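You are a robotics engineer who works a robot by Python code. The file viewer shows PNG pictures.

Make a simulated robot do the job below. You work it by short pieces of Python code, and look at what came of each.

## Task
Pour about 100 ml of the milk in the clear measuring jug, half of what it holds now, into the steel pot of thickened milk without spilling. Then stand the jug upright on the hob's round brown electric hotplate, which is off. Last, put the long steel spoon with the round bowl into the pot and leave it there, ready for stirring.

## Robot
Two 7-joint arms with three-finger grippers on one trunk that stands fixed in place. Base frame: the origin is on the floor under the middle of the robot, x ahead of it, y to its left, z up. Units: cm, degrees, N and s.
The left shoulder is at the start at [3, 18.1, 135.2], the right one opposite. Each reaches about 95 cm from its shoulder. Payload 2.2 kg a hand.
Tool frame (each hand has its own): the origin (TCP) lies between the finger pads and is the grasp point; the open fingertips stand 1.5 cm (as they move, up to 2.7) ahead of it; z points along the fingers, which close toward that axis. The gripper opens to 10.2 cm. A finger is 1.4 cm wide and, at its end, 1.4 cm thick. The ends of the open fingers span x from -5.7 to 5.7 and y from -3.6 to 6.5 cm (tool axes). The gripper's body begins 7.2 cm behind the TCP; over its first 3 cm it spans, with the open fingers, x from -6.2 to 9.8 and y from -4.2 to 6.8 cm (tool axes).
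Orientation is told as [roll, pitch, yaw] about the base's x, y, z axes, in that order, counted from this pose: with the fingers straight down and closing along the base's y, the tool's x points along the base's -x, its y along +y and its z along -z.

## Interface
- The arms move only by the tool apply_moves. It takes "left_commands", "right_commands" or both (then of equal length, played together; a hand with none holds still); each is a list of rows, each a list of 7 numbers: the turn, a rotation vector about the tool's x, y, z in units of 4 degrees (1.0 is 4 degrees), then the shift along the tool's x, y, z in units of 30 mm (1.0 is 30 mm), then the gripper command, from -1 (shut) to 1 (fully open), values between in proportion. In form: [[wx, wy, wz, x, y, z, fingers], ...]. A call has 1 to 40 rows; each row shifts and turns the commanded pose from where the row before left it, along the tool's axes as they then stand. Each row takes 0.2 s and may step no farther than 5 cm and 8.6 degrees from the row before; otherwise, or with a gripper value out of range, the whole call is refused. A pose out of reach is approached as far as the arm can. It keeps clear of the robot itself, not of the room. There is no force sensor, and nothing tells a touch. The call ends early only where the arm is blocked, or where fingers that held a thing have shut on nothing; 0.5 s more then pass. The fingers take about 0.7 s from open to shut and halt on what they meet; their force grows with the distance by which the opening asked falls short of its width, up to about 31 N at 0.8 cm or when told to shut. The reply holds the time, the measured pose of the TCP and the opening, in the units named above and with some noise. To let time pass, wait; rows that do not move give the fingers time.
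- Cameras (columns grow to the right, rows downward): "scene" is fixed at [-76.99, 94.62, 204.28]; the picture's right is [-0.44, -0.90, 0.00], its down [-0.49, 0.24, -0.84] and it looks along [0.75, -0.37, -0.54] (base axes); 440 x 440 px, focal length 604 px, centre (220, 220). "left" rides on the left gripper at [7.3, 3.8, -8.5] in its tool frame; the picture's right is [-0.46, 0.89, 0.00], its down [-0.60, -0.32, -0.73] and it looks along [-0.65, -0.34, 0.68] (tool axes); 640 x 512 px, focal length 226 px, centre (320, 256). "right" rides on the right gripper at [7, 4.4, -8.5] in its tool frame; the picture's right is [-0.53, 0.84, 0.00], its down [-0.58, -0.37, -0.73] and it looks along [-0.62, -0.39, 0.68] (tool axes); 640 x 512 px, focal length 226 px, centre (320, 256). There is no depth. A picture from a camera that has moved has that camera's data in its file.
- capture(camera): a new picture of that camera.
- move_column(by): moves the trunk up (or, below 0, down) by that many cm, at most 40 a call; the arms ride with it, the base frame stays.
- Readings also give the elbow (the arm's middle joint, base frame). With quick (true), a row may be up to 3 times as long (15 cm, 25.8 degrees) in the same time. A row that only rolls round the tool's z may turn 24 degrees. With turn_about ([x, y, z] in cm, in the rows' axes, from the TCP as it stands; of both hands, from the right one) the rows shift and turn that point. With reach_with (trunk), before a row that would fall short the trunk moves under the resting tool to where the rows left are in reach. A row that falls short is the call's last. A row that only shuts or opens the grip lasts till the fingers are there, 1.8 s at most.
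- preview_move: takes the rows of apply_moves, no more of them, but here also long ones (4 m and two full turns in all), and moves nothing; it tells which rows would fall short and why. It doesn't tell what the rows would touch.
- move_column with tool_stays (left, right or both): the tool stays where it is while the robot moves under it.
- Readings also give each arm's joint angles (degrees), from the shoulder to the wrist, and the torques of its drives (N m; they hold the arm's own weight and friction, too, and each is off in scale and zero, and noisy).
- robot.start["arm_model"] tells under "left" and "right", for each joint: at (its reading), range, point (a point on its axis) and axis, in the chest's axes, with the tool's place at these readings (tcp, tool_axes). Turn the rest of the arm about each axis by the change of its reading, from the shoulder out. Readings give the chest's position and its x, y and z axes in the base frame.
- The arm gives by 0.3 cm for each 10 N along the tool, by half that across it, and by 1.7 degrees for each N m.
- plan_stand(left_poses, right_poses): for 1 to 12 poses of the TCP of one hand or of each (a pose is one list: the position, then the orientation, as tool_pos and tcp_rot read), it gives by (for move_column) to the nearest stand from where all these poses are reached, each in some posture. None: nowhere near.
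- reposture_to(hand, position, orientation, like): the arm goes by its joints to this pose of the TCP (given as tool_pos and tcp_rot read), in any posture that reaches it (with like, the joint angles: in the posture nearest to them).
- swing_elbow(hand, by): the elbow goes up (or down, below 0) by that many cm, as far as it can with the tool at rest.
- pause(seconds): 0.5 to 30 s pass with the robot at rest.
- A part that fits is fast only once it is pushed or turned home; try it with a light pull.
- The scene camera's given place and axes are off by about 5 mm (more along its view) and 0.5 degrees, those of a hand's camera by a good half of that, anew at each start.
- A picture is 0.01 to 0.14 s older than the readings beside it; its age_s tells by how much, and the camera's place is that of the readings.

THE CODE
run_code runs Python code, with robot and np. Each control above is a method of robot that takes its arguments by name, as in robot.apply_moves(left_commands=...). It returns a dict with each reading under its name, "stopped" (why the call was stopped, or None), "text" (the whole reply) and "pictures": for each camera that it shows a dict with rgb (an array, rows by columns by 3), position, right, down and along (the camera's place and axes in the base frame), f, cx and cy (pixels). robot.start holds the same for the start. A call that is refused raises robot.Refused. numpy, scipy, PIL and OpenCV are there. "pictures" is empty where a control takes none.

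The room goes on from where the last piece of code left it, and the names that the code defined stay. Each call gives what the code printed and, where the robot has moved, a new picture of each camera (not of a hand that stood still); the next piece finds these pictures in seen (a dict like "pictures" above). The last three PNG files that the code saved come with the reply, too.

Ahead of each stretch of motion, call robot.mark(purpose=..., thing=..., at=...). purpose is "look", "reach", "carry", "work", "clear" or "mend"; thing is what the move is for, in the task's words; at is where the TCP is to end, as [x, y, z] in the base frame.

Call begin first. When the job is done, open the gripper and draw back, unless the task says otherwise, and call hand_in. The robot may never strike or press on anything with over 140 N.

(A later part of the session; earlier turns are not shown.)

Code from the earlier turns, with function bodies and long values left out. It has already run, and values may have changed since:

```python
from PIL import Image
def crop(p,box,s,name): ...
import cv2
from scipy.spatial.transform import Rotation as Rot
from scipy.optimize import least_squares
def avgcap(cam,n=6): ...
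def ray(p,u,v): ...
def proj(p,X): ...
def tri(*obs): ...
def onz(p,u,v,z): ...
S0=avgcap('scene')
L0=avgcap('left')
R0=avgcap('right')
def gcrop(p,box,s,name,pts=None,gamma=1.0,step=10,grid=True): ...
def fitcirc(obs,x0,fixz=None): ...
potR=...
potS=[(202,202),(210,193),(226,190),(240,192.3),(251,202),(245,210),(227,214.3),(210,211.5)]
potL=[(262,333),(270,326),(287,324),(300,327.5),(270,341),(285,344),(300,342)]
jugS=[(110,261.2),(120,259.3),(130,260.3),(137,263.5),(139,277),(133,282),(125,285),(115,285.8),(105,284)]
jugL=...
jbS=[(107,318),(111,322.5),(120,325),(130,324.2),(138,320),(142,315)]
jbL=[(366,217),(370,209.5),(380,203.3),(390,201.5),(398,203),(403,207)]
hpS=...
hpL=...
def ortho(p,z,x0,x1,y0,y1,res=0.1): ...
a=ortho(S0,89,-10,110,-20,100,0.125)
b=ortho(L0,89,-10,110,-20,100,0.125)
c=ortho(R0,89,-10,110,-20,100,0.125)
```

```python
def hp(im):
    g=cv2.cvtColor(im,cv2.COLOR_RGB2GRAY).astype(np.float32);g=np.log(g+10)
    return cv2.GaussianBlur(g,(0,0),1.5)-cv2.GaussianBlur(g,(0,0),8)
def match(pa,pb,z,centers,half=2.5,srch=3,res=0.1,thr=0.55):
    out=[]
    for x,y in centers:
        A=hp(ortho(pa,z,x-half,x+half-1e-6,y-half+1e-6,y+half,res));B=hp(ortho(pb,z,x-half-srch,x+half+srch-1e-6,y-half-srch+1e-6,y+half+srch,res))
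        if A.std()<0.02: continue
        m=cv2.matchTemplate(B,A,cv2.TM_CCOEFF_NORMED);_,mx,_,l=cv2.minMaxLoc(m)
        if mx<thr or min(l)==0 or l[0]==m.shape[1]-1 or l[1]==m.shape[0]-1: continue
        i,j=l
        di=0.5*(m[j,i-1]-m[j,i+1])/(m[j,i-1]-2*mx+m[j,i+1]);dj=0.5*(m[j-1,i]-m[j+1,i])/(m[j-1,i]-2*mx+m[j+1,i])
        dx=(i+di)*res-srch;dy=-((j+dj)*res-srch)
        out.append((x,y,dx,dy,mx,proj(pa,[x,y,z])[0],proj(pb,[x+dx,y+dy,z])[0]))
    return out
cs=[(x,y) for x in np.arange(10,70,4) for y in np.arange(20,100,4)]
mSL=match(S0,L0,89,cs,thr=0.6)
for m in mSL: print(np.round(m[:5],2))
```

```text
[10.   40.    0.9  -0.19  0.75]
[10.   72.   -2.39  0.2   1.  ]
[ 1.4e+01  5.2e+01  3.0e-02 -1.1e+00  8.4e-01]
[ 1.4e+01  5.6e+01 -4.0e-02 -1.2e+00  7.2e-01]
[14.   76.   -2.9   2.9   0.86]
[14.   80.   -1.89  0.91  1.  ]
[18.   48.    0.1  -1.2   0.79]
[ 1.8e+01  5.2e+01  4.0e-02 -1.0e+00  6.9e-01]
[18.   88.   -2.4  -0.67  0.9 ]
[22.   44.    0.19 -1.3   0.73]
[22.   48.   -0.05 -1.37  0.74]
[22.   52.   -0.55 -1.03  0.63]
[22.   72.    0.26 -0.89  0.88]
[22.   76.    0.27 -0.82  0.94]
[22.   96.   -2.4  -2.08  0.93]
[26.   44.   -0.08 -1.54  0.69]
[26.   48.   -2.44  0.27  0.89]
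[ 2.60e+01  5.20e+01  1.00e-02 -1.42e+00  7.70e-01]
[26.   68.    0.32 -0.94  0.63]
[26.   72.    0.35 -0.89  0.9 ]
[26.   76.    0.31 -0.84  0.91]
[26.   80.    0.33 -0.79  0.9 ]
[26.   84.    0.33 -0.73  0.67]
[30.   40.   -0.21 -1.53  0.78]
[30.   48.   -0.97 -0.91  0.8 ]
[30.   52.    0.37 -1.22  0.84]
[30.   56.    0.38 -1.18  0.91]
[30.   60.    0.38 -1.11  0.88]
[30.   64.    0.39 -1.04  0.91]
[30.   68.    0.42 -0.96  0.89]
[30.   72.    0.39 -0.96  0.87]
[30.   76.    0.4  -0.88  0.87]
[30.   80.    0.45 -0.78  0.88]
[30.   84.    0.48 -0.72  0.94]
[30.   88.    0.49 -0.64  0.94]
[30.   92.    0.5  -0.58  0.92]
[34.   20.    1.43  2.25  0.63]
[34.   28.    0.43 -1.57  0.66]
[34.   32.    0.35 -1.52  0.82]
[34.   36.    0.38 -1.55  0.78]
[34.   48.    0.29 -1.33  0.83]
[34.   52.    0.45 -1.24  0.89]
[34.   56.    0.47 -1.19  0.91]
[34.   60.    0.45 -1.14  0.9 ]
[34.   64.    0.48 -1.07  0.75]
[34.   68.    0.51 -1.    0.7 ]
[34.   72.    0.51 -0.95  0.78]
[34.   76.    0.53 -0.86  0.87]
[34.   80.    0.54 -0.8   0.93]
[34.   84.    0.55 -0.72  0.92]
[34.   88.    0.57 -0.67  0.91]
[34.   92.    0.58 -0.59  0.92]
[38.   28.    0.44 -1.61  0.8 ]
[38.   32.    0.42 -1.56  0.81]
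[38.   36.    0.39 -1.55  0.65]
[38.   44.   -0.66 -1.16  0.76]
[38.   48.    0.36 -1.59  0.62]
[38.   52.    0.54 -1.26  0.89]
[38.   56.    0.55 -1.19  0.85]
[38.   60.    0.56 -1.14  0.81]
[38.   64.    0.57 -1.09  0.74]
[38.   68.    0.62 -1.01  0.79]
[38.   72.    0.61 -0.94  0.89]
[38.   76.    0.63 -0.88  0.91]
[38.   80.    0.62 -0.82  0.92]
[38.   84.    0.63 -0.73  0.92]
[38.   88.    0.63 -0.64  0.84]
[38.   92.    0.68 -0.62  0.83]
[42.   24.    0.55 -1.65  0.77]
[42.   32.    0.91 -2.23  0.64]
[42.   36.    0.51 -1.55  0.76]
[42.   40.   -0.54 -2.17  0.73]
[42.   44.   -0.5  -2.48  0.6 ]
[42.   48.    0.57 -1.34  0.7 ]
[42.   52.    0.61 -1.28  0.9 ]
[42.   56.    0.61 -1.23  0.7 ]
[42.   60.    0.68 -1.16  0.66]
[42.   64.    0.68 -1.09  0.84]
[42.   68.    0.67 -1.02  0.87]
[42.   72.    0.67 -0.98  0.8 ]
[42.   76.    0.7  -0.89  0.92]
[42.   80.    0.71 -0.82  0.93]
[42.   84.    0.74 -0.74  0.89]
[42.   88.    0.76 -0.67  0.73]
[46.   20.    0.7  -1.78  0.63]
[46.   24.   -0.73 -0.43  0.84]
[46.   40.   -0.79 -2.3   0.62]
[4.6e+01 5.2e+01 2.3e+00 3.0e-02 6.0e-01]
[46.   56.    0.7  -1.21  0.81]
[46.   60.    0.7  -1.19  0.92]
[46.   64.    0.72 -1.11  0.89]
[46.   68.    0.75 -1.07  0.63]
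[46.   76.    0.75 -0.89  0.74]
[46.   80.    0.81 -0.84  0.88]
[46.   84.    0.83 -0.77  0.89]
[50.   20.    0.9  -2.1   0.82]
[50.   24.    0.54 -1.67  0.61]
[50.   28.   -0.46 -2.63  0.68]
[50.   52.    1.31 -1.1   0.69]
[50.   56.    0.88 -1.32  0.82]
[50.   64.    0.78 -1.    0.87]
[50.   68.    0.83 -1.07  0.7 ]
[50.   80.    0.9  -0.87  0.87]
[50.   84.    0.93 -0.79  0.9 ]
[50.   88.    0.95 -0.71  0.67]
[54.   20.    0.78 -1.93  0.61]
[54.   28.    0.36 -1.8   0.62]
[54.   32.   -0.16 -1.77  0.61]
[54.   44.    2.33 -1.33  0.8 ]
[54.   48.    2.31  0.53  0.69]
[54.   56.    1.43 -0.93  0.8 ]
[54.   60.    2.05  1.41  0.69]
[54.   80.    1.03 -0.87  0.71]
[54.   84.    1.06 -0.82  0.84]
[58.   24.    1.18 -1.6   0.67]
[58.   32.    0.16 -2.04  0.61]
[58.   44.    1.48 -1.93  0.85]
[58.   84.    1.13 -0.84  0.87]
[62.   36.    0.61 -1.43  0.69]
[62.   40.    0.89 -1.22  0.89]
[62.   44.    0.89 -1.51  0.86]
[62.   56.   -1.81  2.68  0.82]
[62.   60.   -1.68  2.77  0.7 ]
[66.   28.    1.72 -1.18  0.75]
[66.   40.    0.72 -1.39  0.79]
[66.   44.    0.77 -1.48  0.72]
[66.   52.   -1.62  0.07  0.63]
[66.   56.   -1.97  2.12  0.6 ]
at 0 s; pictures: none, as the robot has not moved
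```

```python
inl=[m for m in mSL if abs(m[2]-(0.38+0.021*(m[0]-30)+0.003*(m[1]-60)))<0.07 and abs(m[3]-(-1.11+0.016*(m[1]-60)-0.004*(m[0]-30)))<0.07 and m[4]>0.75]
print(len(inl))
def adj(p,d):
    # d: position (cam axes, cm), rotation (cam axes, deg)
    A=np.stack([p['right'],p['down'],p['along']],1)
    q=dict(p);q['position']=p['position']+A@d[:3];B=A@Rot.from_rotvec(np.radians(d[3:6])).as_matrix()
    q['right'],q['down'],q['along']=B.T;return q
man=[ [(0,279.5,233),(1,245,303.5),(2,366.5,150.5)],
      [(0,283,214),(1,248.5,318),(2,357.5,200)],
      [(0,300,211.5),(1,235,320),(2,332,208.5)],
      [(0,203.5,277),(1,303.3,261)],
      [(0,116,293),(1,404.5,232)],[(0,118,316),(1,396.7,209.7)],[(0,116.5,307.7),(1,400,217)],[(0,115.5,300.2),(1,403.6,224.5)],
      [(0,220.3,303),(1,283.5,232)],
    ]
man=man[:4]+man[8:]
def rayres(obs):
    A=np.zeros((3,3));b=np.zeros(3)
    for p,u,v in obs:
        o,d=ray(p,u,v);M=np.eye(3)-np.outer(d,d);A+=M;b+=M@o
    X=np.linalg.solve(A,b)
    return np.concatenate([proj(p,X)[0]-[u,v] for p,u,v in obs])
def onz_(p,u,v,z):
    o,d=ray(p,u,v);return (o+d*(z-o[2])/d[2])
def res(x):
    C=[adj(S0,x[0:6]),adj(L0,x[6:12]),adj(R0,x[12:18])];z=x[18]
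    r=list(x[0:6]/[.4,.4,.8,.35,.35,.35])+list(x[6:12]/[.2,.2,.35,.2,.2,.2])+list(x[12:18]/[.2,.2,.35,.2,.2,.2])
    for m in inl:
        r+=list((onz_(C[0],*m[5],z)-onz_(C[1],*m[6],z))[:2]/0.04)
    for o in man: r+=list(rayres([(C[i],u,v) for i,u,v in o])/0.6)
    for i,pts in [(0,potS),(1,potL),(2,potR)]:
        for u,v in pts:
            X=onz_(C[i],u,v,x[21]);r.append((np.hypot(X[0]-x[19],X[1]-x[20])-x[22])/0.2)
    return np.array(r)
s=least_squares(res,np.r_[np.zeros(18),89,70,18,105,8])
print(s.x.round(2),s.cost,len(s.fun))
print(np.sqrt(np.diag(np.linalg.inv(s.jac.T@s.jac))).round(2))
dS,dL,dR=s.x[:6],s.x[6:12],s.x[12:18]
S,L,R=adj(S0,dS),adj(L0,dL),adj(R0,dR)
print('jug rim',fitcirc([(S,jugS),(L,jugL)],[55,60,101,5]))
print('jug base',fitcirc([(S,jbS),(L,jbL)],[55,60,87,5]))
print('hotplate',fitcirc([(S,hpS),(L,hpL[:-2])],[65,50,90,7]))
print('spout',tri((S,95,269),(L,429,263)))
print('handle end',tri((S,155,312),(L,353,216)))
print('400 ml',tri((S,116,293),(L,404.5,232)))
print('100 ml',tri((S,118,316),(L,396.7,209.7)))
print('200 ml',tri((S,116.5,307.7),(L,400,217)))
print('300 ml',tri((S,115.5,300.2),(L,403.6,224.5)))
print('burner',tri((S,203.5,277),(L,303.3,261)))
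print('bowl',tri((S,279.5,233),(L,245,303.5),(R,366.5,150.5)))
print('handle end',tri((S,262,280),(L,247.5,258.7)))
```

```text
55
[ 4.300e-01 -6.000e-02  4.200e-01  2.900e-01  3.300e-01  3.800e-01
 -1.100e-01 -7.000e-02 -6.100e-01 -6.000e-02 -3.000e-01  1.500e-01
  2.200e-01  3.000e-02  4.900e-01 -8.000e-02 -1.000e-02  1.000e-02
  9.060e+01  6.977e+01  1.768e+01  1.056e+02  7.740e+00] 27.669190049928325 186
[0.27 0.2  0.61 0.06 0.1  0.09 0.16 0.16 0.27 0.09 0.09 0.12 0.18 0.18
 0.3  0.18 0.18 0.18 0.34 0.33 0.23 0.28 0.05]
jug rim (array([ 50.95,  59.79, 105.  ,   5.9 ]), np.float64(0.08))
jug base (array([50.55, 59.8 , 90.96,  5.07]), np.float64(0.05))
hotplate (array([68.89, 50.72, 92.31,  7.24]), np.float64(0.2))
spout (array([ 54.85,  65.39, 105.25]), [0.13, 0.13])
handle end (array([43.39, 53.39, 94.33]), [0.06, 0.06])
400 ml (array([ 45.76,  62.8 , 102.75]), [0.02, 0.02])
100 ml (array([46.31, 62.92, 94.46]), [0.05, 0.05])
200 ml (array([46.13, 63.05, 97.52]), [0.02, 0.02])
300 ml (array([ 45.92,  63.14, 100.35]), [0.01, 0.01])
burner (array([52.37, 34.35, 93.46]), [0.04, 0.04])
bowl (array([65.36, -0.28, 90.9 ]), [0.1, 0.12, 0.16])
handle end (array([46.07, 17.89, 90.73]), [0.06, 0.06])
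at 0 s; pictures: none, as the robot has not moved
```

```python
np.set_printoptions(suppress=True,precision=2,linewidth=150)
zc=90.5
for n_,uv in dict(hob_near=(231.5,323),hob_back=(70,288),hob_far=(283,214),cc=(300,211.5),edge=(213,425)).items(): print(n_,onz(S,*uv,zc))
a=onz(S,231.5,323,zc);b=onz(S,283,214,zc);U=(b-a)/np.linalg.norm(b-a);N=np.array([-U[1],U[0],0]);print(U,N,a@U,b@U,a@N,onz(S,70,288,zc)@N)
for uv in [(188,113),(256,41),(188,85),(257,19),(120,105)]:
    for z in [145,150,155,160]:
        X=onz(S,*uv,z);print(uv,z,round(X@U,1),round(X@N,1))
gcrop(S0,(90,0,300,200),5,'a.png')
def enh(p,box,s,name,lo,hi):
    im=Image.fromarray(p['rgb']).crop(box); im=np.array(im.resize((im.width*s,im.height*s),Image.BICUBIC)).astype(float)
    Image.fromarray(np.clip((im-lo)/(np.array(hi)-lo)*255,0,255).astype(np.uint8)).save(name)
print(L0['rgb'][205:240:3,388]);print(S0['rgb'][290:325:3,128])
enh(L0,(335,190,440,295),10,'b.png',np.array([95,110,120]),np.array([140,155,165]))
enh(S0,(80,235,180,335),10,'c.png',np.array([125,145,155]),np.array([175,195,205]))
```

```text
hob_near [33.7 34.8 90.5]
hob_back [69.07 70.47 90.5 ]
hob_far [75.66 -7.99 90.5 ]
cc [ 74.33 -14.3   90.5 ]
edge [ 5.37 54.51 90.5 ]
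[ 0.7  -0.71  0.  ] [0.71 0.7  0.  ] -1.2521238563659232 58.67804967917458 48.426874623996945 98.65525412660021
(188, 113) 145 11.9 64.6
(188, 113) 150 0.6 60.0
(188, 113) 155 -10.6 55.5
(188, 113) 160 -21.9 51.0
(256, 41) 145 78.0 65.5
(256, 41) 150 61.1 60.9
(256, 41) 155 44.3 56.3
(256, 41) 160 27.5 51.7
(188, 85) 145 30.7 71.9
(188, 85) 150 17.9 66.8
(188, 85) 155 5.1 61.6
(188, 85) 160 -7.8 56.5
(257, 19) 145 106.1 73.1
(257, 19) 150 86.9 67.8
(257, 19) 155 67.7 62.6
(257, 19) 160 48.5 57.3
(120, 105) 145 11.3 83.3
(120, 105) 150 0.1 77.2
(120, 105) 155 -11.1 71.1
(120, 105) 160 -22.3 64.9
[[116 131 142]
 [117 132 143]
 [123 138 150]
 [124 138 150]
 [124 138 150]
 [123 138 149]
 [124 138 149]
 [124 138 149]
 [124 138 149]
 [124 138 149]
 [124 138 148]
 [123 137 148]]
[[154 173 187]
 [156 174 185]
 [160 174 182]
 [160 174 183]
 [160 175 182]
 [160 175 182]
 [159 175 182]
 [159 174 182]
 [160 174 183]
 [162 179 186]
 [159 176 182]
 [138 153 160]]
at 0 s; pictures: a.png, b.png, c.png
```

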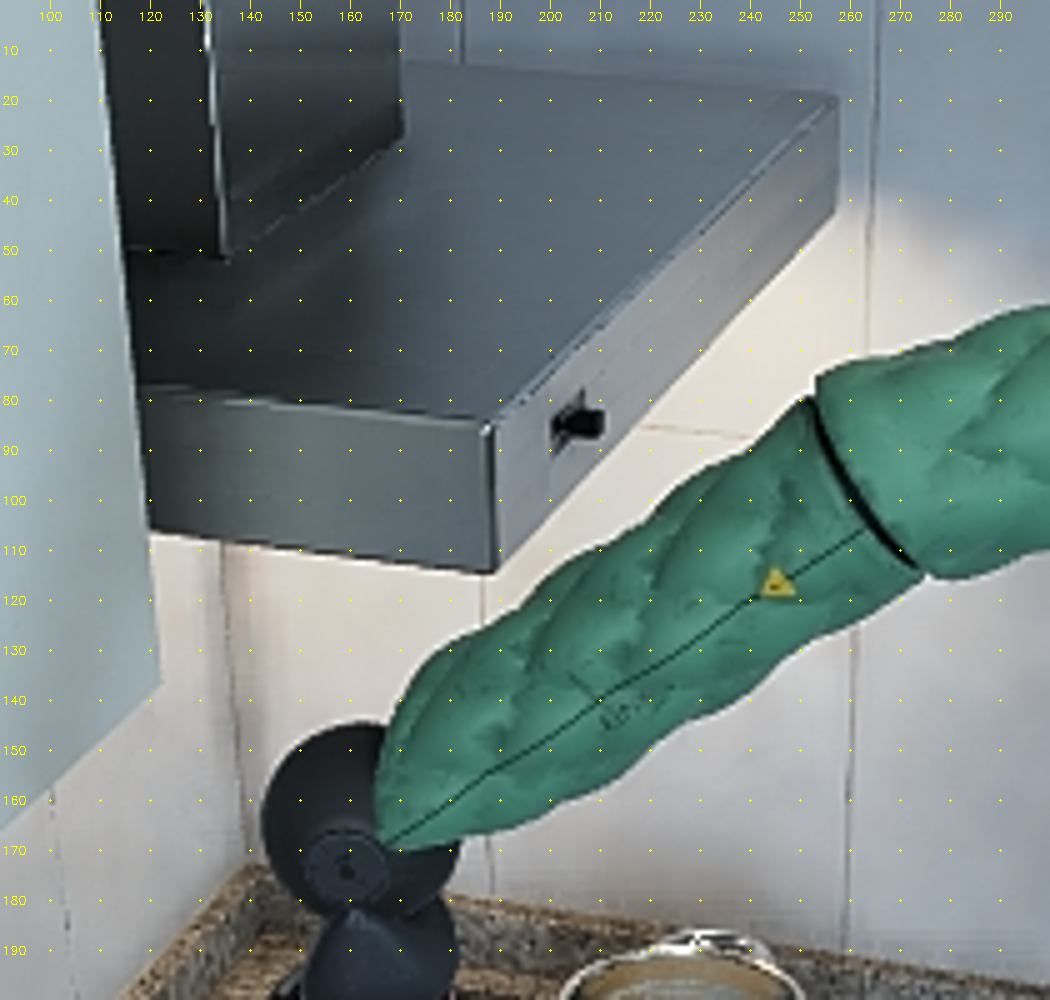

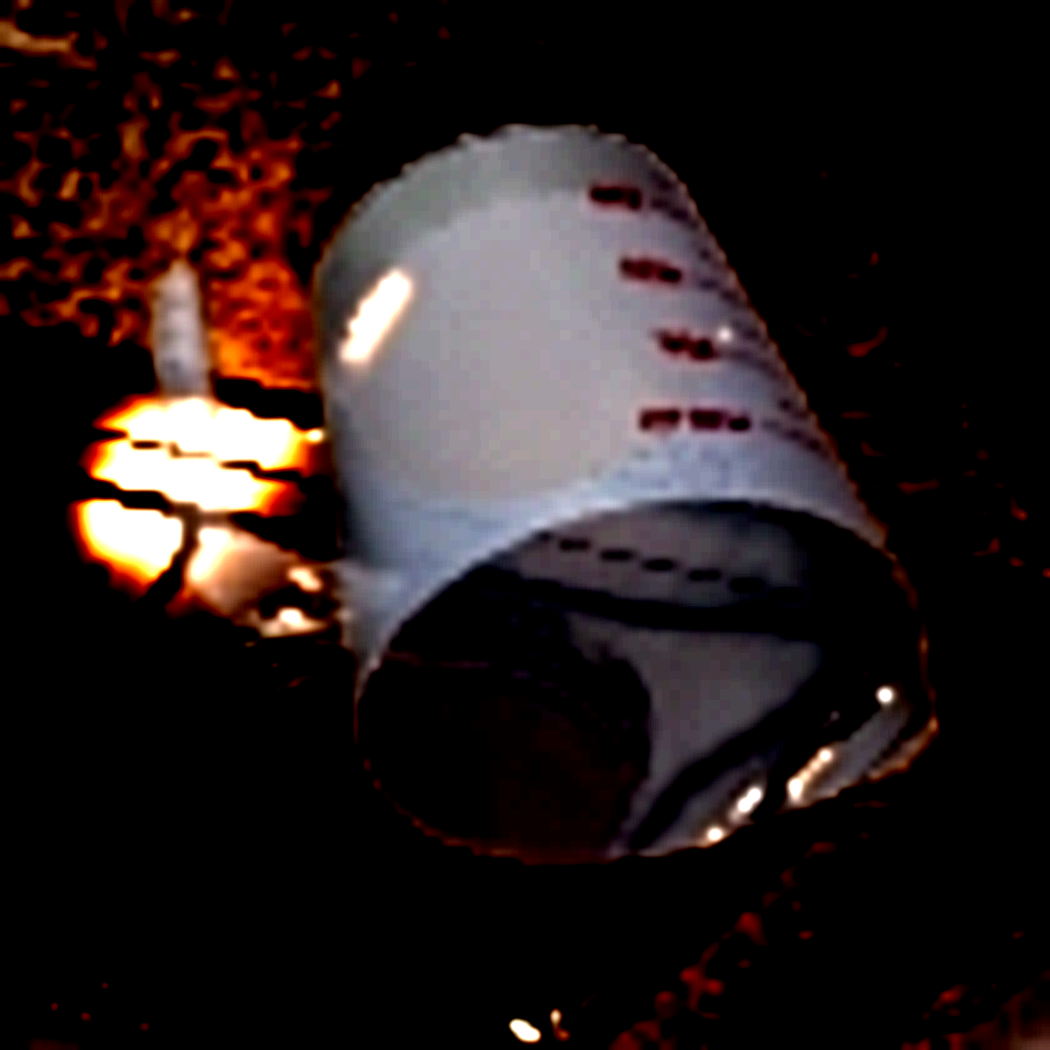

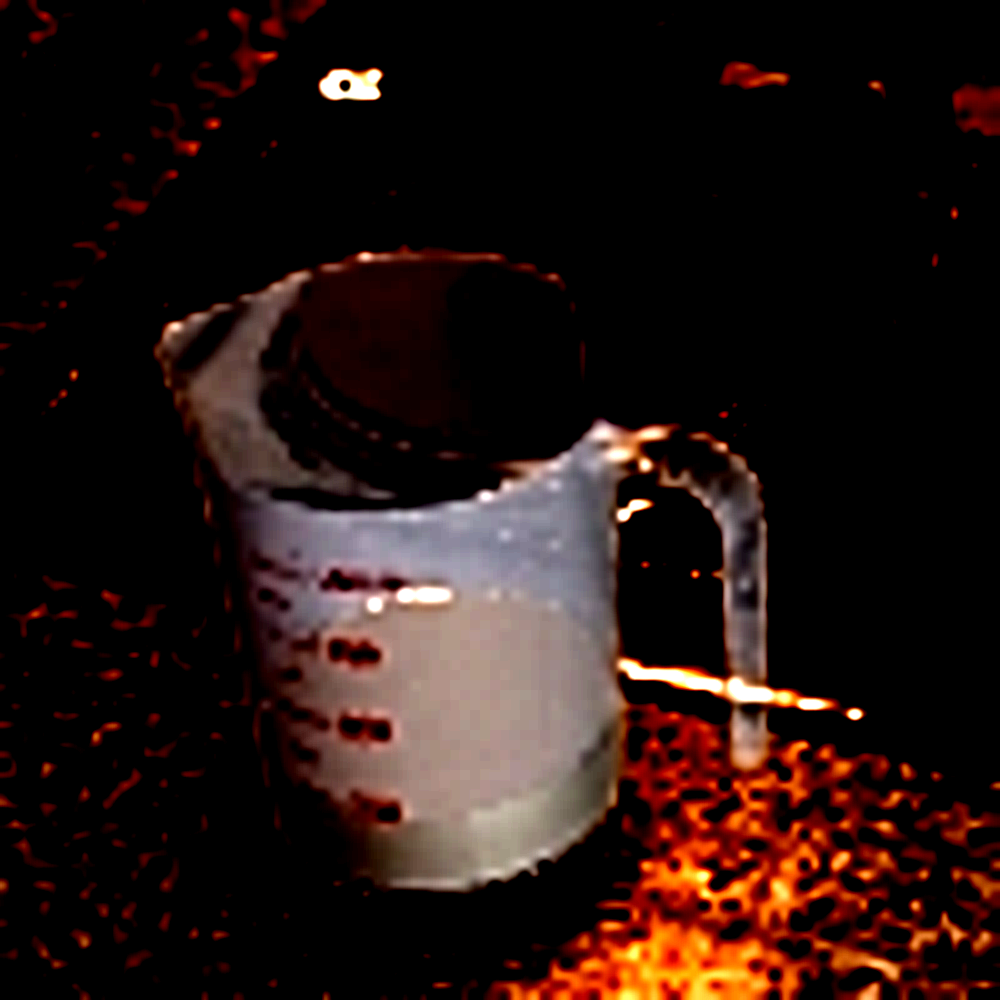

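```python
from scipy.spatial.transform import Slerp
R0m=np.diag([-1.,1,-1])
last=dict(robot.start)
def upd(r):
    global last
    for k,v in r.items():
        if k!='pictures': last[k]=v
    return r
def pose(h,r=None):
    r=r or last
    return np.array(r[h+'_tool_pos'],float),Rot.from_euler('xyz',r[h+'_tcp_rot'],degrees=True).as_matrix()@R0m
def rpy(Rm): return Rot.from_matrix(Rm@R0m).as_euler('xyz',degrees=True)
def Rz(a): return Rot.from_euler('z',a,degrees=True).as_matrix()
def Ry(a): return Rot.from_euler('y',a,degrees=True).as_matrix()
def Rx(a): return Rot.from_euler('x',a,degrees=True).as_matrix()
def toolR(head,pitch,alpha=120):
    # tool z forward (heading, pitched down); tool direction alpha is 'up'
    B=np.array([[0,0,1],[0,-1,0],[1,0,0.]])  # tool x up, tool z forward
    return Rz(head)@Ry(pitch)@B@Rz(-alpha)
def rows_from(p0,Rm0,poses,g):
    rows=[];p,Rm=p0,Rm0
    gs=np.broadcast_to(g,len(poses))
    for (q,Q),gg in zip(poses,gs):
        w=np.degrees(Rot.from_matrix(Rm.T@Q).as_rotvec())/4;t=Rm.T@(q-p)/3
        rows.append([float(x) for x in (*w,*t,gg)]);p,Rm=q,Q
    return rows
def prof(n,ramp=3):
    v=np.array([min(1,(i+0.6)/ramp,(n-i-0.4)/ramp) for i in range(n)]);return np.cumsum(v)/v.sum()
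def path(keys,vmax=3.0,wmax=6.0,ramp=3,smooth=0):
    # keys: list of (pos,R) including the start; returns poses at 0.2 s
    Ps=[keys[0][0]];Qs=[keys[0][1]]
    for (a,A),(b,B) in zip(keys[:-1],keys[1:]):
        rv=Rot.from_matrix(A.T@B).as_rotvec();m=max(1,int(round(10*max(np.linalg.norm(b-a)/vmax,np.degrees(np.linalg.norm(rv))/wmax))))
        for t in np.arange(1,m+1)/m: Ps.append(a+(b-a)*t);Qs.append(A@Rot.from_rotvec(rv*t).as_matrix())
    Ps=np.array(Ps);M=len(Ps)-1
    if smooth:
        k=min(int(smooth*10),M);E=np.vstack([2*Ps[0]-Ps[k:0:-1],Ps,2*Ps[-1]-Ps[-2::-1][:k]])
        Ps=np.stack([np.convolve(E[:,i],np.ones(2*k+1)/(2*k+1),'valid') for i in range(3)],1)
    n=1
    while np.diff(np.r_[0,prof(n,ramp)]).max()*M>10.01: n+=1
    sl=Slerp(np.arange(M+1),Rot.from_matrix(np.array(Qs)));ts=np.clip(prof(n,ramp)*M,0,M)
    return [(np.array([np.interp(t,np.arange(M+1),Ps[:,i]) for i in range(3)]),sl(t).as_matrix()) for t in ts]
def run(h,poses,g,preview=False):
    p,Rm=pose(h);rows=rows_from(p,Rm,poses,g)
    if preview:
        r=robot.preview_move(**{h+'_commands':rows});print(r['text']);return r
    r=upd(robot.apply_moves(**{h+'_commands':rows}))
    p,Rm=pose(h)
    print(len(rows),'rows; stopped',r['stopped'],'t',r['time_s'],'pos',p,'err',p-poses[-1][0],'rot err',np.degrees(Rot.from_matrix(Rm@poses[-1][1].T).as_rotvec()),'w',r[h+'_width'],'q',r[h+'_joint angles'],'elbow',r[h+'_elbow'])
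    return r
Rg=toolR(43,12);G=np.array([43.4,53.4,98.5]);pre=G-10*Rg[:,2]
print(Rg,pre,pre+Rg@[7.3,3.8,-8.5])
pp=path([pose('left'),(pre-2*Rg[:,2]+[0,0,4],Rg),(pre,Rg)],smooth=1)
print(len(pp))
run('left',pp+[(G,Rg),(G+[0,0,10],Rg),(np.array([46,17.7,108]),toolR(3,12)),(np.array([51,17.7,118]),toolR(3,55)),(np.array([58,17.7,124]),toolR(3,92)),(np.array([46,19,110]),toolR(3,12)),(np.array([60.5,45.9,108]),toolR(30,12)),(np.array([60.5,45.9,100.5]),toolR(30,12))],0.3,True);
```

```text
[[-0.67 -0.21  0.72]
 [ 0.56  0.49  0.67]
 [-0.49  0.85 -0.21]] [ 36.25  46.73 100.58] [ 24.5   47.02 102.  ]
18
left hand would fall short: row 8, 9, 10, 11, 12, 13, 14, 15, 16, 17, 18, 19, 20, 21, 22, 24, 25, 26 (row 8: the arm would meet the robot's body; short by 1.2 cm and 3.0 degrees; another posture of the arm reaches the last pose; with reach_with the robot looks for a place from which the rows are in reach)
at 0 s; pictures: scene
```

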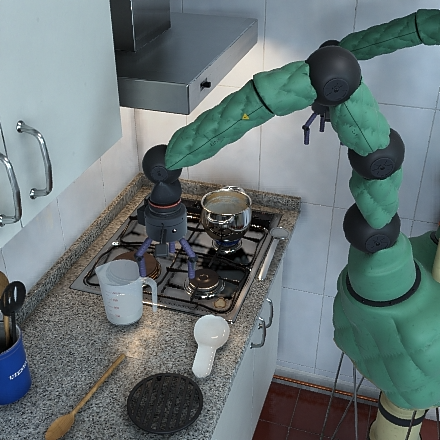

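```python
def fk(h,q,r=None):
    r=r or last;m=robot.start['arm_model'][h];T=np.eye(4);pts=[]
    for i in range(7):
        a=np.array(m['axis'][i]);p=np.array(m['point'][i]);pts.append(T[:3,:3]@p+T[:3,3])
        Rm=Rot.from_rotvec(a/np.linalg.norm(a)*np.radians(q[i]-m['at'][i])).as_matrix();J=np.eye(4);J[:3,:3]=Rm;J[:3,3]=p-Rm@p;T=T@J
    pts.append(T[:3,:3]@m['tcp']+T[:3,3]);C=np.array(r['chest axes']).T
    return np.array(pts)@C.T+r['chest position'],C@T[:3,:3]@np.array(m['tool_axes']).T
def wpath(keys,back=23,**kw):
    o=path([(p-back*Q[:,2],Q) for p,Q in keys],**kw);return [(p+back*Q[:,2],Q) for p,Q in o]
def pv(h,poses):
    p,Rm=pose(h);r=robot.preview_move(**{h+'_commands':rows_from(p,Rm,poses,0.3)});return r
for pit in [12,20,28,35]:
    Rg=toolR(43,pit);pre=G-7*Rg[:,2]
    pp=wpath([pose('left'),(pre,Rg)])
    r=pv('left',pp+[(G,Rg),(G+[0,0,10],Rg),(np.array([51,17.7,112]),toolR(3,pit+20)),(np.array([51,17.7,118]),toolR(3,pit+43)),(np.array([58,17.7,124]),toolR(3,pit+80)),(np.array([51,19,112]),toolR(3,pit+20)),(np.array([60.5,45.9,108]),toolR(30,pit)),(np.array([60.5,45.9,100.5]),toolR(30,pit))])
    print(pit,len(pp),r['text'])
print(r.keys())
```

```text
12 21 left hand would fall short: row 26, 27 (row 26: joint 7 at its end (1 is at the shoulder); short by 6.5 cm and 26.0 degrees; another posture of the arm reaches the last pose; with reach_with the robot looks for a place from which the rows are in reach)
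20 20 left hand would fall short: row 11, 12, 13, 14, 15, 16, 17, 18, 19, 20, 21, 22, 23, 27, 28 (row 11: joint 3 at its end (1 is at the shoulder); short by 1.6 cm and 3.0 degrees; another posture of the arm reaches the last pose; with reach_with the robot looks for a place from which the rows are in reach)
28 18 left hand would fall short: row 11, 12, 13, 14, 15, 16, 17, 18, 19, 20, 21, 26 (row 11: joint 3 at its end (1 is at the shoulder); short by 2.0 cm and 4.0 degrees; another posture of the arm reaches the last pose; with reach_with the robot looks for a place from which the rows are in reach)
35 17 left hand would fall short: row 11, 13, 14, 15, 16, 17, 18, 19 (row 11: joint 3 at its end (1 is at the shoulder); short by 0.7 cm and 1.0 degrees; another posture of the arm reaches the last pose; with reach_with the robot looks for a place from which the rows are in reach)
dict_keys(['stopped', 'text', 'left hand would fall short', 'pictures'])
at 0 s; pictures: scene
```

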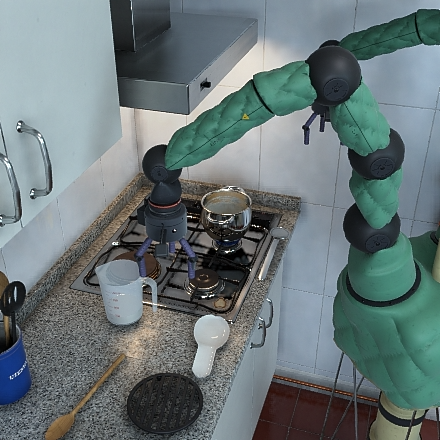

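```python
def ik(h,p,Q,q0,w=0.01):
    m=robot.start['arm_model'][h];lo,hi=np.array(m['range']).T;q0=np.clip(np.array(q0,float),lo+1,hi-1)
    def f(q):
        P_,R_=fk(h,q);return np.r_[P_[-1]-p,np.degrees(Rot.from_matrix(R_@Q.T).as_rotvec()),w*(q-q0)]
    s=least_squares(f,q0,bounds=(lo,hi));return s.x,np.abs(s.fun[:6]).max()
q0=np.array(last['left_joint angles'])
for pit in [12,20]:
    Rg=toolR(43,pit);pre=G-8*Rg[:,2]+[0,0,2]
    q=[50,30,60,110,0,-70,-60]
    for nm,p,Q in [('pre',pre,Rg),('G',G,Rg),('up',G+[0,0,10],Rg),('a',[51,17.7,112],toolR(3,pit+20)),('b',[51,17.7,118],toolR(3,pit+43))]:
        q,e=ik('left',p,Q,q);print(pit,nm,q,round(e,2),fk('left',q)[0][[3,5]].ravel())
        if nm=='pre':
            for t in np.linspace(0,1,9): print('   ',fk('left',q0+(q-q0)*t)[0][[3,5,7]].ravel())
    q,e=ik('left',[58,17.7,124],toolR(3,pit+80),[0,20,20,90,0,60,-60]);print('pour',q,e,fk('left',q)[0][[3,5]].ravel())
    q,e=ik('left',[60.5,45.9,100.5],toolR(30,pit),[40,50,40,90,0,-60,-60]);print('plate',q,e,fk('left',q)[0][[3,5]].ravel())
```

```text
12 pre [ 52.2   29.28  58.67  95.38  -7.93 -95.22 -75.  ] 0.0 [ 20.24  43.4  140.03  21.34  32.82 106.93]
    [  3.68  31.84 169.37  18.64  57.77 151.68  18.65  57.79 128.83]
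    [  5.99  35.59 166.96  20.94  57.91 144.89  23.69  60.73 122.38]
    [  8.4   38.76 164.    22.83  56.92 138.09  28.45  62.27 116.6 ]
    [ 10.81  41.28 160.56  24.22  54.85 131.49  32.64  62.46 111.65]
    [ 13.15  43.11 156.75  25.01  51.81 125.24  35.99  61.41 107.65]
    [ 15.34  44.23 152.68  25.15  47.93 119.53  38.29  59.27 104.66]
    [ 17.3   44.62 148.46  24.59  43.35 114.49  39.39  56.21 102.75]
    [ 18.95  44.33 144.21  23.32  38.25 110.25  39.19  52.41 101.92]
    [ 20.24  43.4  140.03  21.34  32.82 106.93  37.68  48.06 102.17]
12 G [ 51.19  38.65  51.61  82.97  -6.91 -85.2  -73.73] 0.0 [ 22.13  44.02 137.18  27.05  38.15 103.26]
12 up [ 47.73  21.6   50.28  98.06  -3.46 -81.88 -73.93] 0.01 [ 20.48  42.8  147.08  27.06  38.16 113.25]
12 a [  4.98  15.04  47.25 114.92  10.08 -58.41 -83.57] 0.01 [ 26.19  28.02 156.52  31.65  16.69 124.1 ]
12 b [  -2.5    13.94   20.23  123.46   55.62  -23.84 -120.56] 0.03 [ 21.24  28.17 165.1   37.89  17.02 136.68]
pour [ -4.44  28.48  17.35  77.8  -22.45  62.   -40.59] 0.004550379273805696 [ 28.01  25.46 161.03  58.8   17.74 146.84]
plate [ 34.22  49.77  35.33  79.64  -2.24 -73.16 -76.69] 0.0024942300509677804 [ 30.59  39.07 138.1   41.15  34.72 105.26]
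20 pre [ 50.11  23.03  55.46 102.2   -3.79 -84.85 -74.65] 0.0 [ 20.03  43.05 144.46  22.2   33.63 111.06]
    [  3.68  31.84 169.37  18.64  57.77 151.68  18.65  57.79 128.83]
    [  5.73  35.12 167.28  20.85  57.5  145.38  23.51  59.94 122.82]
    [  7.91  37.92 164.77  22.69  56.24 139.17  28.06  60.89 117.46]
    [ 10.16  40.2  161.89  24.08  54.06 133.2   32.05  60.76 112.85]
    [ 12.4   41.91 158.7   24.94  51.07 127.59  35.25  59.65 109.09]
    [ 14.58  43.05 155.29  25.21  47.38 122.47  37.51  57.71 106.22]
    [ 16.61  43.61 151.73  24.85  43.14 117.95  38.72  55.08 104.27]
    [ 18.45  43.6  148.09  23.85  38.5  114.12  38.85  51.9  103.28]
    [ 20.03  43.05 144.46  22.2   33.63 111.06  37.9   48.27 103.24]
20 G [ 49.98  34.59  49.29  88.03  -3.76 -76.1  -74.08] 0.0 [ 22.15  44.1  140.23  27.7   38.75 106.33]
20 up [ 46.44  18.15  46.99 102.16  -0.13 -71.47 -74.58] 0.01 [ 19.91  42.33 150.01  27.7   38.76 116.32]
20 a [  3.19  14.01  42.52 116.04  17.19 -46.71 -87.81] 0.01 [ 25.29  27.95 158.57  33.52  16.79 126.68]
20 b [  -2.98   19.88    9.94  124.15   85.31  -20.62 -149.02] 0.06 [ 22.03  28.13 165.57  40.59  17.14 138.29]
pour [ -3.94  34.91  13.94  71.66 -19.39  72.37 -43.27] 0.007947747498867841 [ 30.33  24.84 159.16  61.96  17.9  146.5 ]
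plate [ 33.04  46.07  33.82  83.12   1.58 -63.8  -77.98] 0.0019347824943740635 [ 30.39  39.08 140.9   41.91  35.16 108.32]
at 0 s; pictures: none, as the robot has not moved
```

```python
PIT=15
Rg=toolR(43,PIT);pre=G-10*Rg[:,2]+[0,0,3]
qp,e=ik('left',pre,Rg,[50,25,55,110,0,-70,-60]);print(qp,e,pre)
pp=[]
for t in prof(18):
    q=q0+(qp-q0)*t
    q[4]=np.interp(t,[0,0.35,0.45,1],[q0[4],0,0,qp[4]]);q[3]+=6*np.sin(np.pi*t);q[1]-=3*np.sin(np.pi*t)
    P_,Q=fk('left',q);pp.append((P_[-1],Q));print(P_[-1],np.hypot(*(P_[-1]-[50.7,59.8,0])[:2]).round(1),np.linalg.norm(P_[-1]-G).round(1))
rows=rows_from(*pose('left'),pp,0.3);print(np.linalg.norm(np.array(rows)[:,:3],axis=1)*4,np.linalg.norm(np.array(rows)[:,3:6],axis=1)*3)
print(pv('left',pp+[(G,Rg),(G+[0,0,10],Rg),(np.array([51,17.7,112]),toolR(3,PIT+20)),(np.array([60.5,45.9,108]),toolR(30,PIT)),(np.array([60.5,45.9,100.5]),toolR(30,PIT))])['text'])
```

```text
[ 51.45  24.01  58.5  102.46  -6.41 -93.95 -75.09] 0.0036446224906388413 [ 36.34  46.81 104.09]
[ 19.19  57.9  128.1 ] 31.6 38.5
[ 20.62  58.12 126.18] 30.1 36.2
[ 22.79  58.3  123.23] 28.0 32.6
[ 25.05  58.32 120.06] 25.7 28.7
[ 27.01  58.2  117.15] 23.7 25.3
[ 28.66  58.   114.5 ] 22.1 22.2
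[ 29.96  57.76 112.1 ] 20.8 19.6
[ 31.09  57.43 109.99] 19.8 17.3
[ 32.18  56.92 108.19] 18.7 15.2
[ 33.23  56.23 106.7 ] 17.8 13.4
[ 34.22  55.36 105.51] 17.1 11.7
[ 35.09  54.31 104.62] 16.5 10.4
[ 35.81  53.05 104.01] 16.3 9.4
[ 36.33  51.58 103.69] 16.6 9.0
[ 36.59  49.91 103.63] 17.2 9.2
[ 36.56  48.3  103.8 ] 18.2 10.0
[ 36.42  47.23 104.  ] 19.0 10.8
[ 36.34  46.81 104.09] 19.4 11.2
[1.08 2.71 4.25 4.71 4.56 4.47 4.45 4.83 5.18 5.36 5.45 5.53 5.58 5.62 5.63 4.87 2.99 1.12] [0.59 2.39 3.68 3.89 3.51 3.12 2.74 2.42 2.16 1.95 1.77 1.64 1.57 1.59 1.69 1.62 1.09 0.43]
every row is in reach
at 0 s; pictures: scene
```

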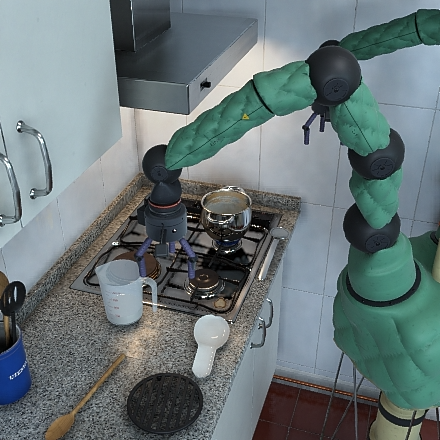

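```python
robot.mark(purpose='reach',thing='clear measuring jug',at=pre.tolist())
pp[-1]=(pre,Rg)
run('left',pp,np.linspace(1,0.3,len(pp)))
L1r=avgcap('left');L1=adj(L1r,dL);S1r=avgcap('scene');S1=adj(S1r,dS)
gcrop(L1,(200,0,500,260),4,'a.png',gamma=0.8,step=20)
```

```text
18 rows; stopped None t 5.0 pos [ 36.17  46.56 104.28] err [-0.17 -0.25  0.19] rot err [-0.16  0.1   0.1 ] w 6.39 q [51.2, 4.2, 84.1, 86.9, -6.1, -84.2, -73.9] elbow [15.71, 38.17, 144.19]
at 5 s; pictures: scene, left, a.png
```

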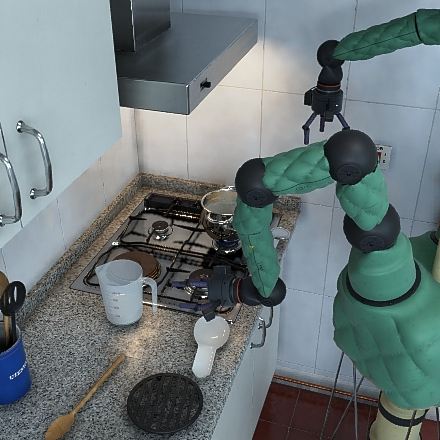

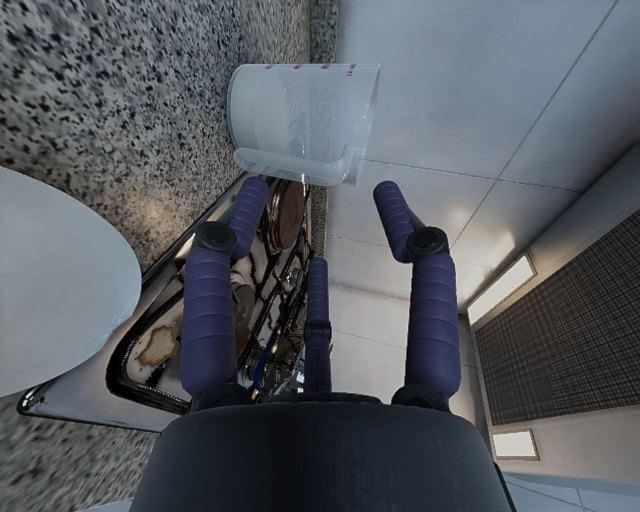

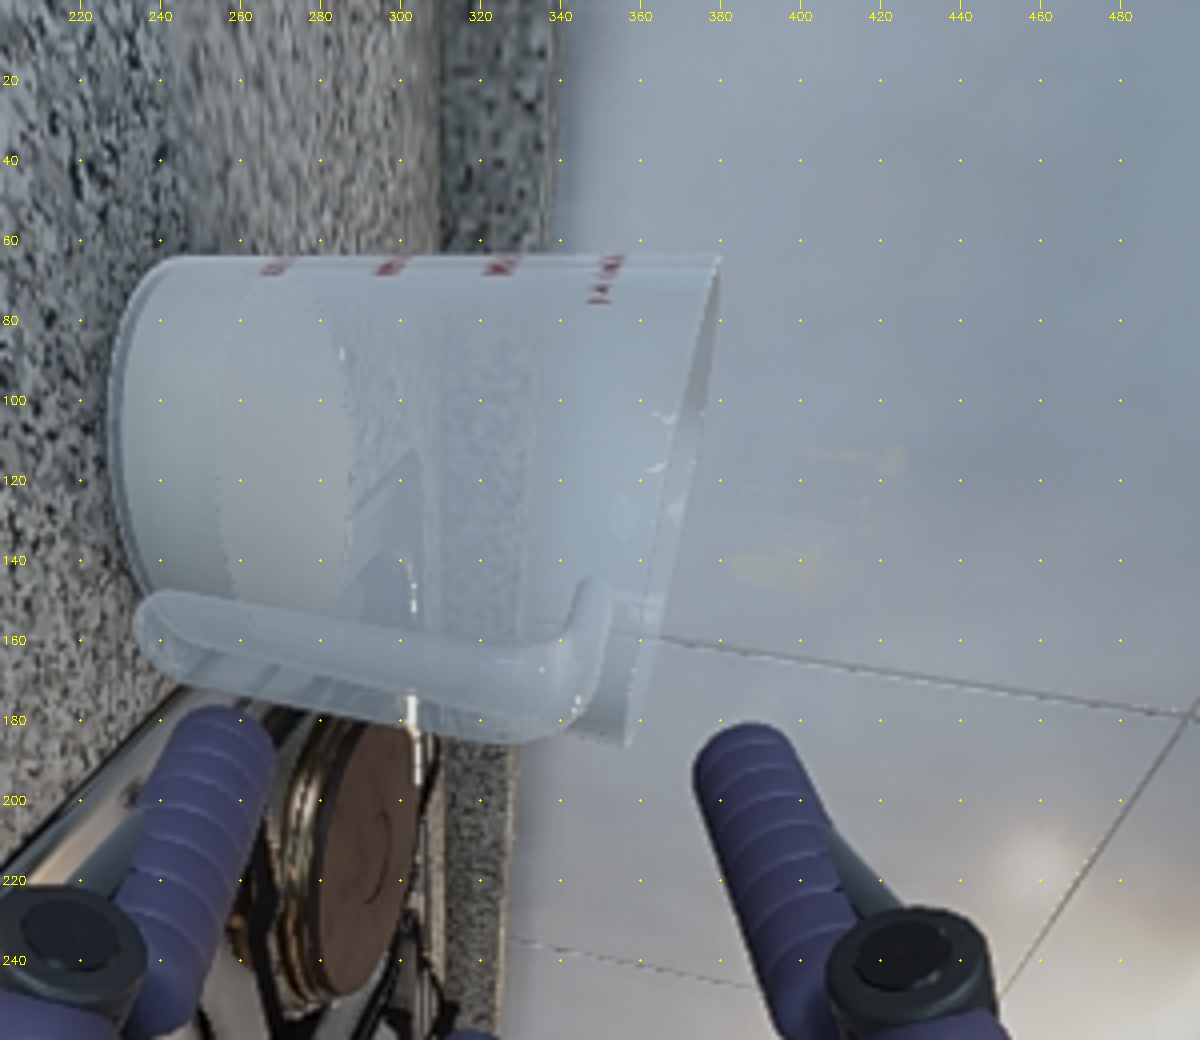

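```python
cs=[(x,y) for x in np.arange(24,56,3) for y in np.arange(28,84,3)]
m01=match(L,L1,90.6,cs,half=2,srch=1.5,thr=0.7)
for m in m01: print(np.round(m[:5],2),end=' ')
gcrop(L1,(220,50,390,195),7,'a.png',gamma=1)
enh(L1,(220,50,390,195),7,'b.png',np.array([125,140,150]),np.array([165,180,190]))
gcrop(S1,(80,235,180,335),10,'c.png')
print(L1['rgb'][110,230:300:5])
```

```text
[36.   34.   -0.4   0.39  0.81] [36.   43.   -0.04  0.76  0.86] [36.   49.   -0.58  0.03  0.86] [36.   52.   -0.59 -0.06  0.88] [39.   28.   -0.73  0.57  0.86] [39.   31.   -0.48  0.33  0.95] [39.   34.   -0.63  0.6   0.84] [39.   40.    0.21  0.47  0.79] [39.   49.   -0.66  0.03  0.83] [39.   52.   -0.66 -0.05  0.87] [39.   55.   -0.66 -0.13  0.89] [42.   49.   -0.75  0.04  0.81] [42.   52.   -0.73 -0.06  0.9 ] [42.   55.   -0.75 -0.14  0.86] [42.   58.   -0.75 -0.22  0.86] [45.   52.   -0.82 -0.06  0.82] [45.   55.   -0.83 -0.13  0.79] [45.   58.   -0.76 -0.2   0.82] [45.   61.   -0.78 -0.35  0.89] [48.   61.   -0.98 -0.62  0.81] [48.   64.   -0.92 -0.32  0.82] [[ 98 112 120]
 [116 130 138]
 [122 138 145]
 [125 139 147]
 [123 138 146]
 [128 140 149]
 [129 140 149]
 [130 142 151]
 [130 142 151]
 [132 144 153]
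 [134 145 154]
 [134 145 155]
 [119 133 145]
 [121 134 146]]
at 5 s; pictures: a.png, b.png, c.png
```

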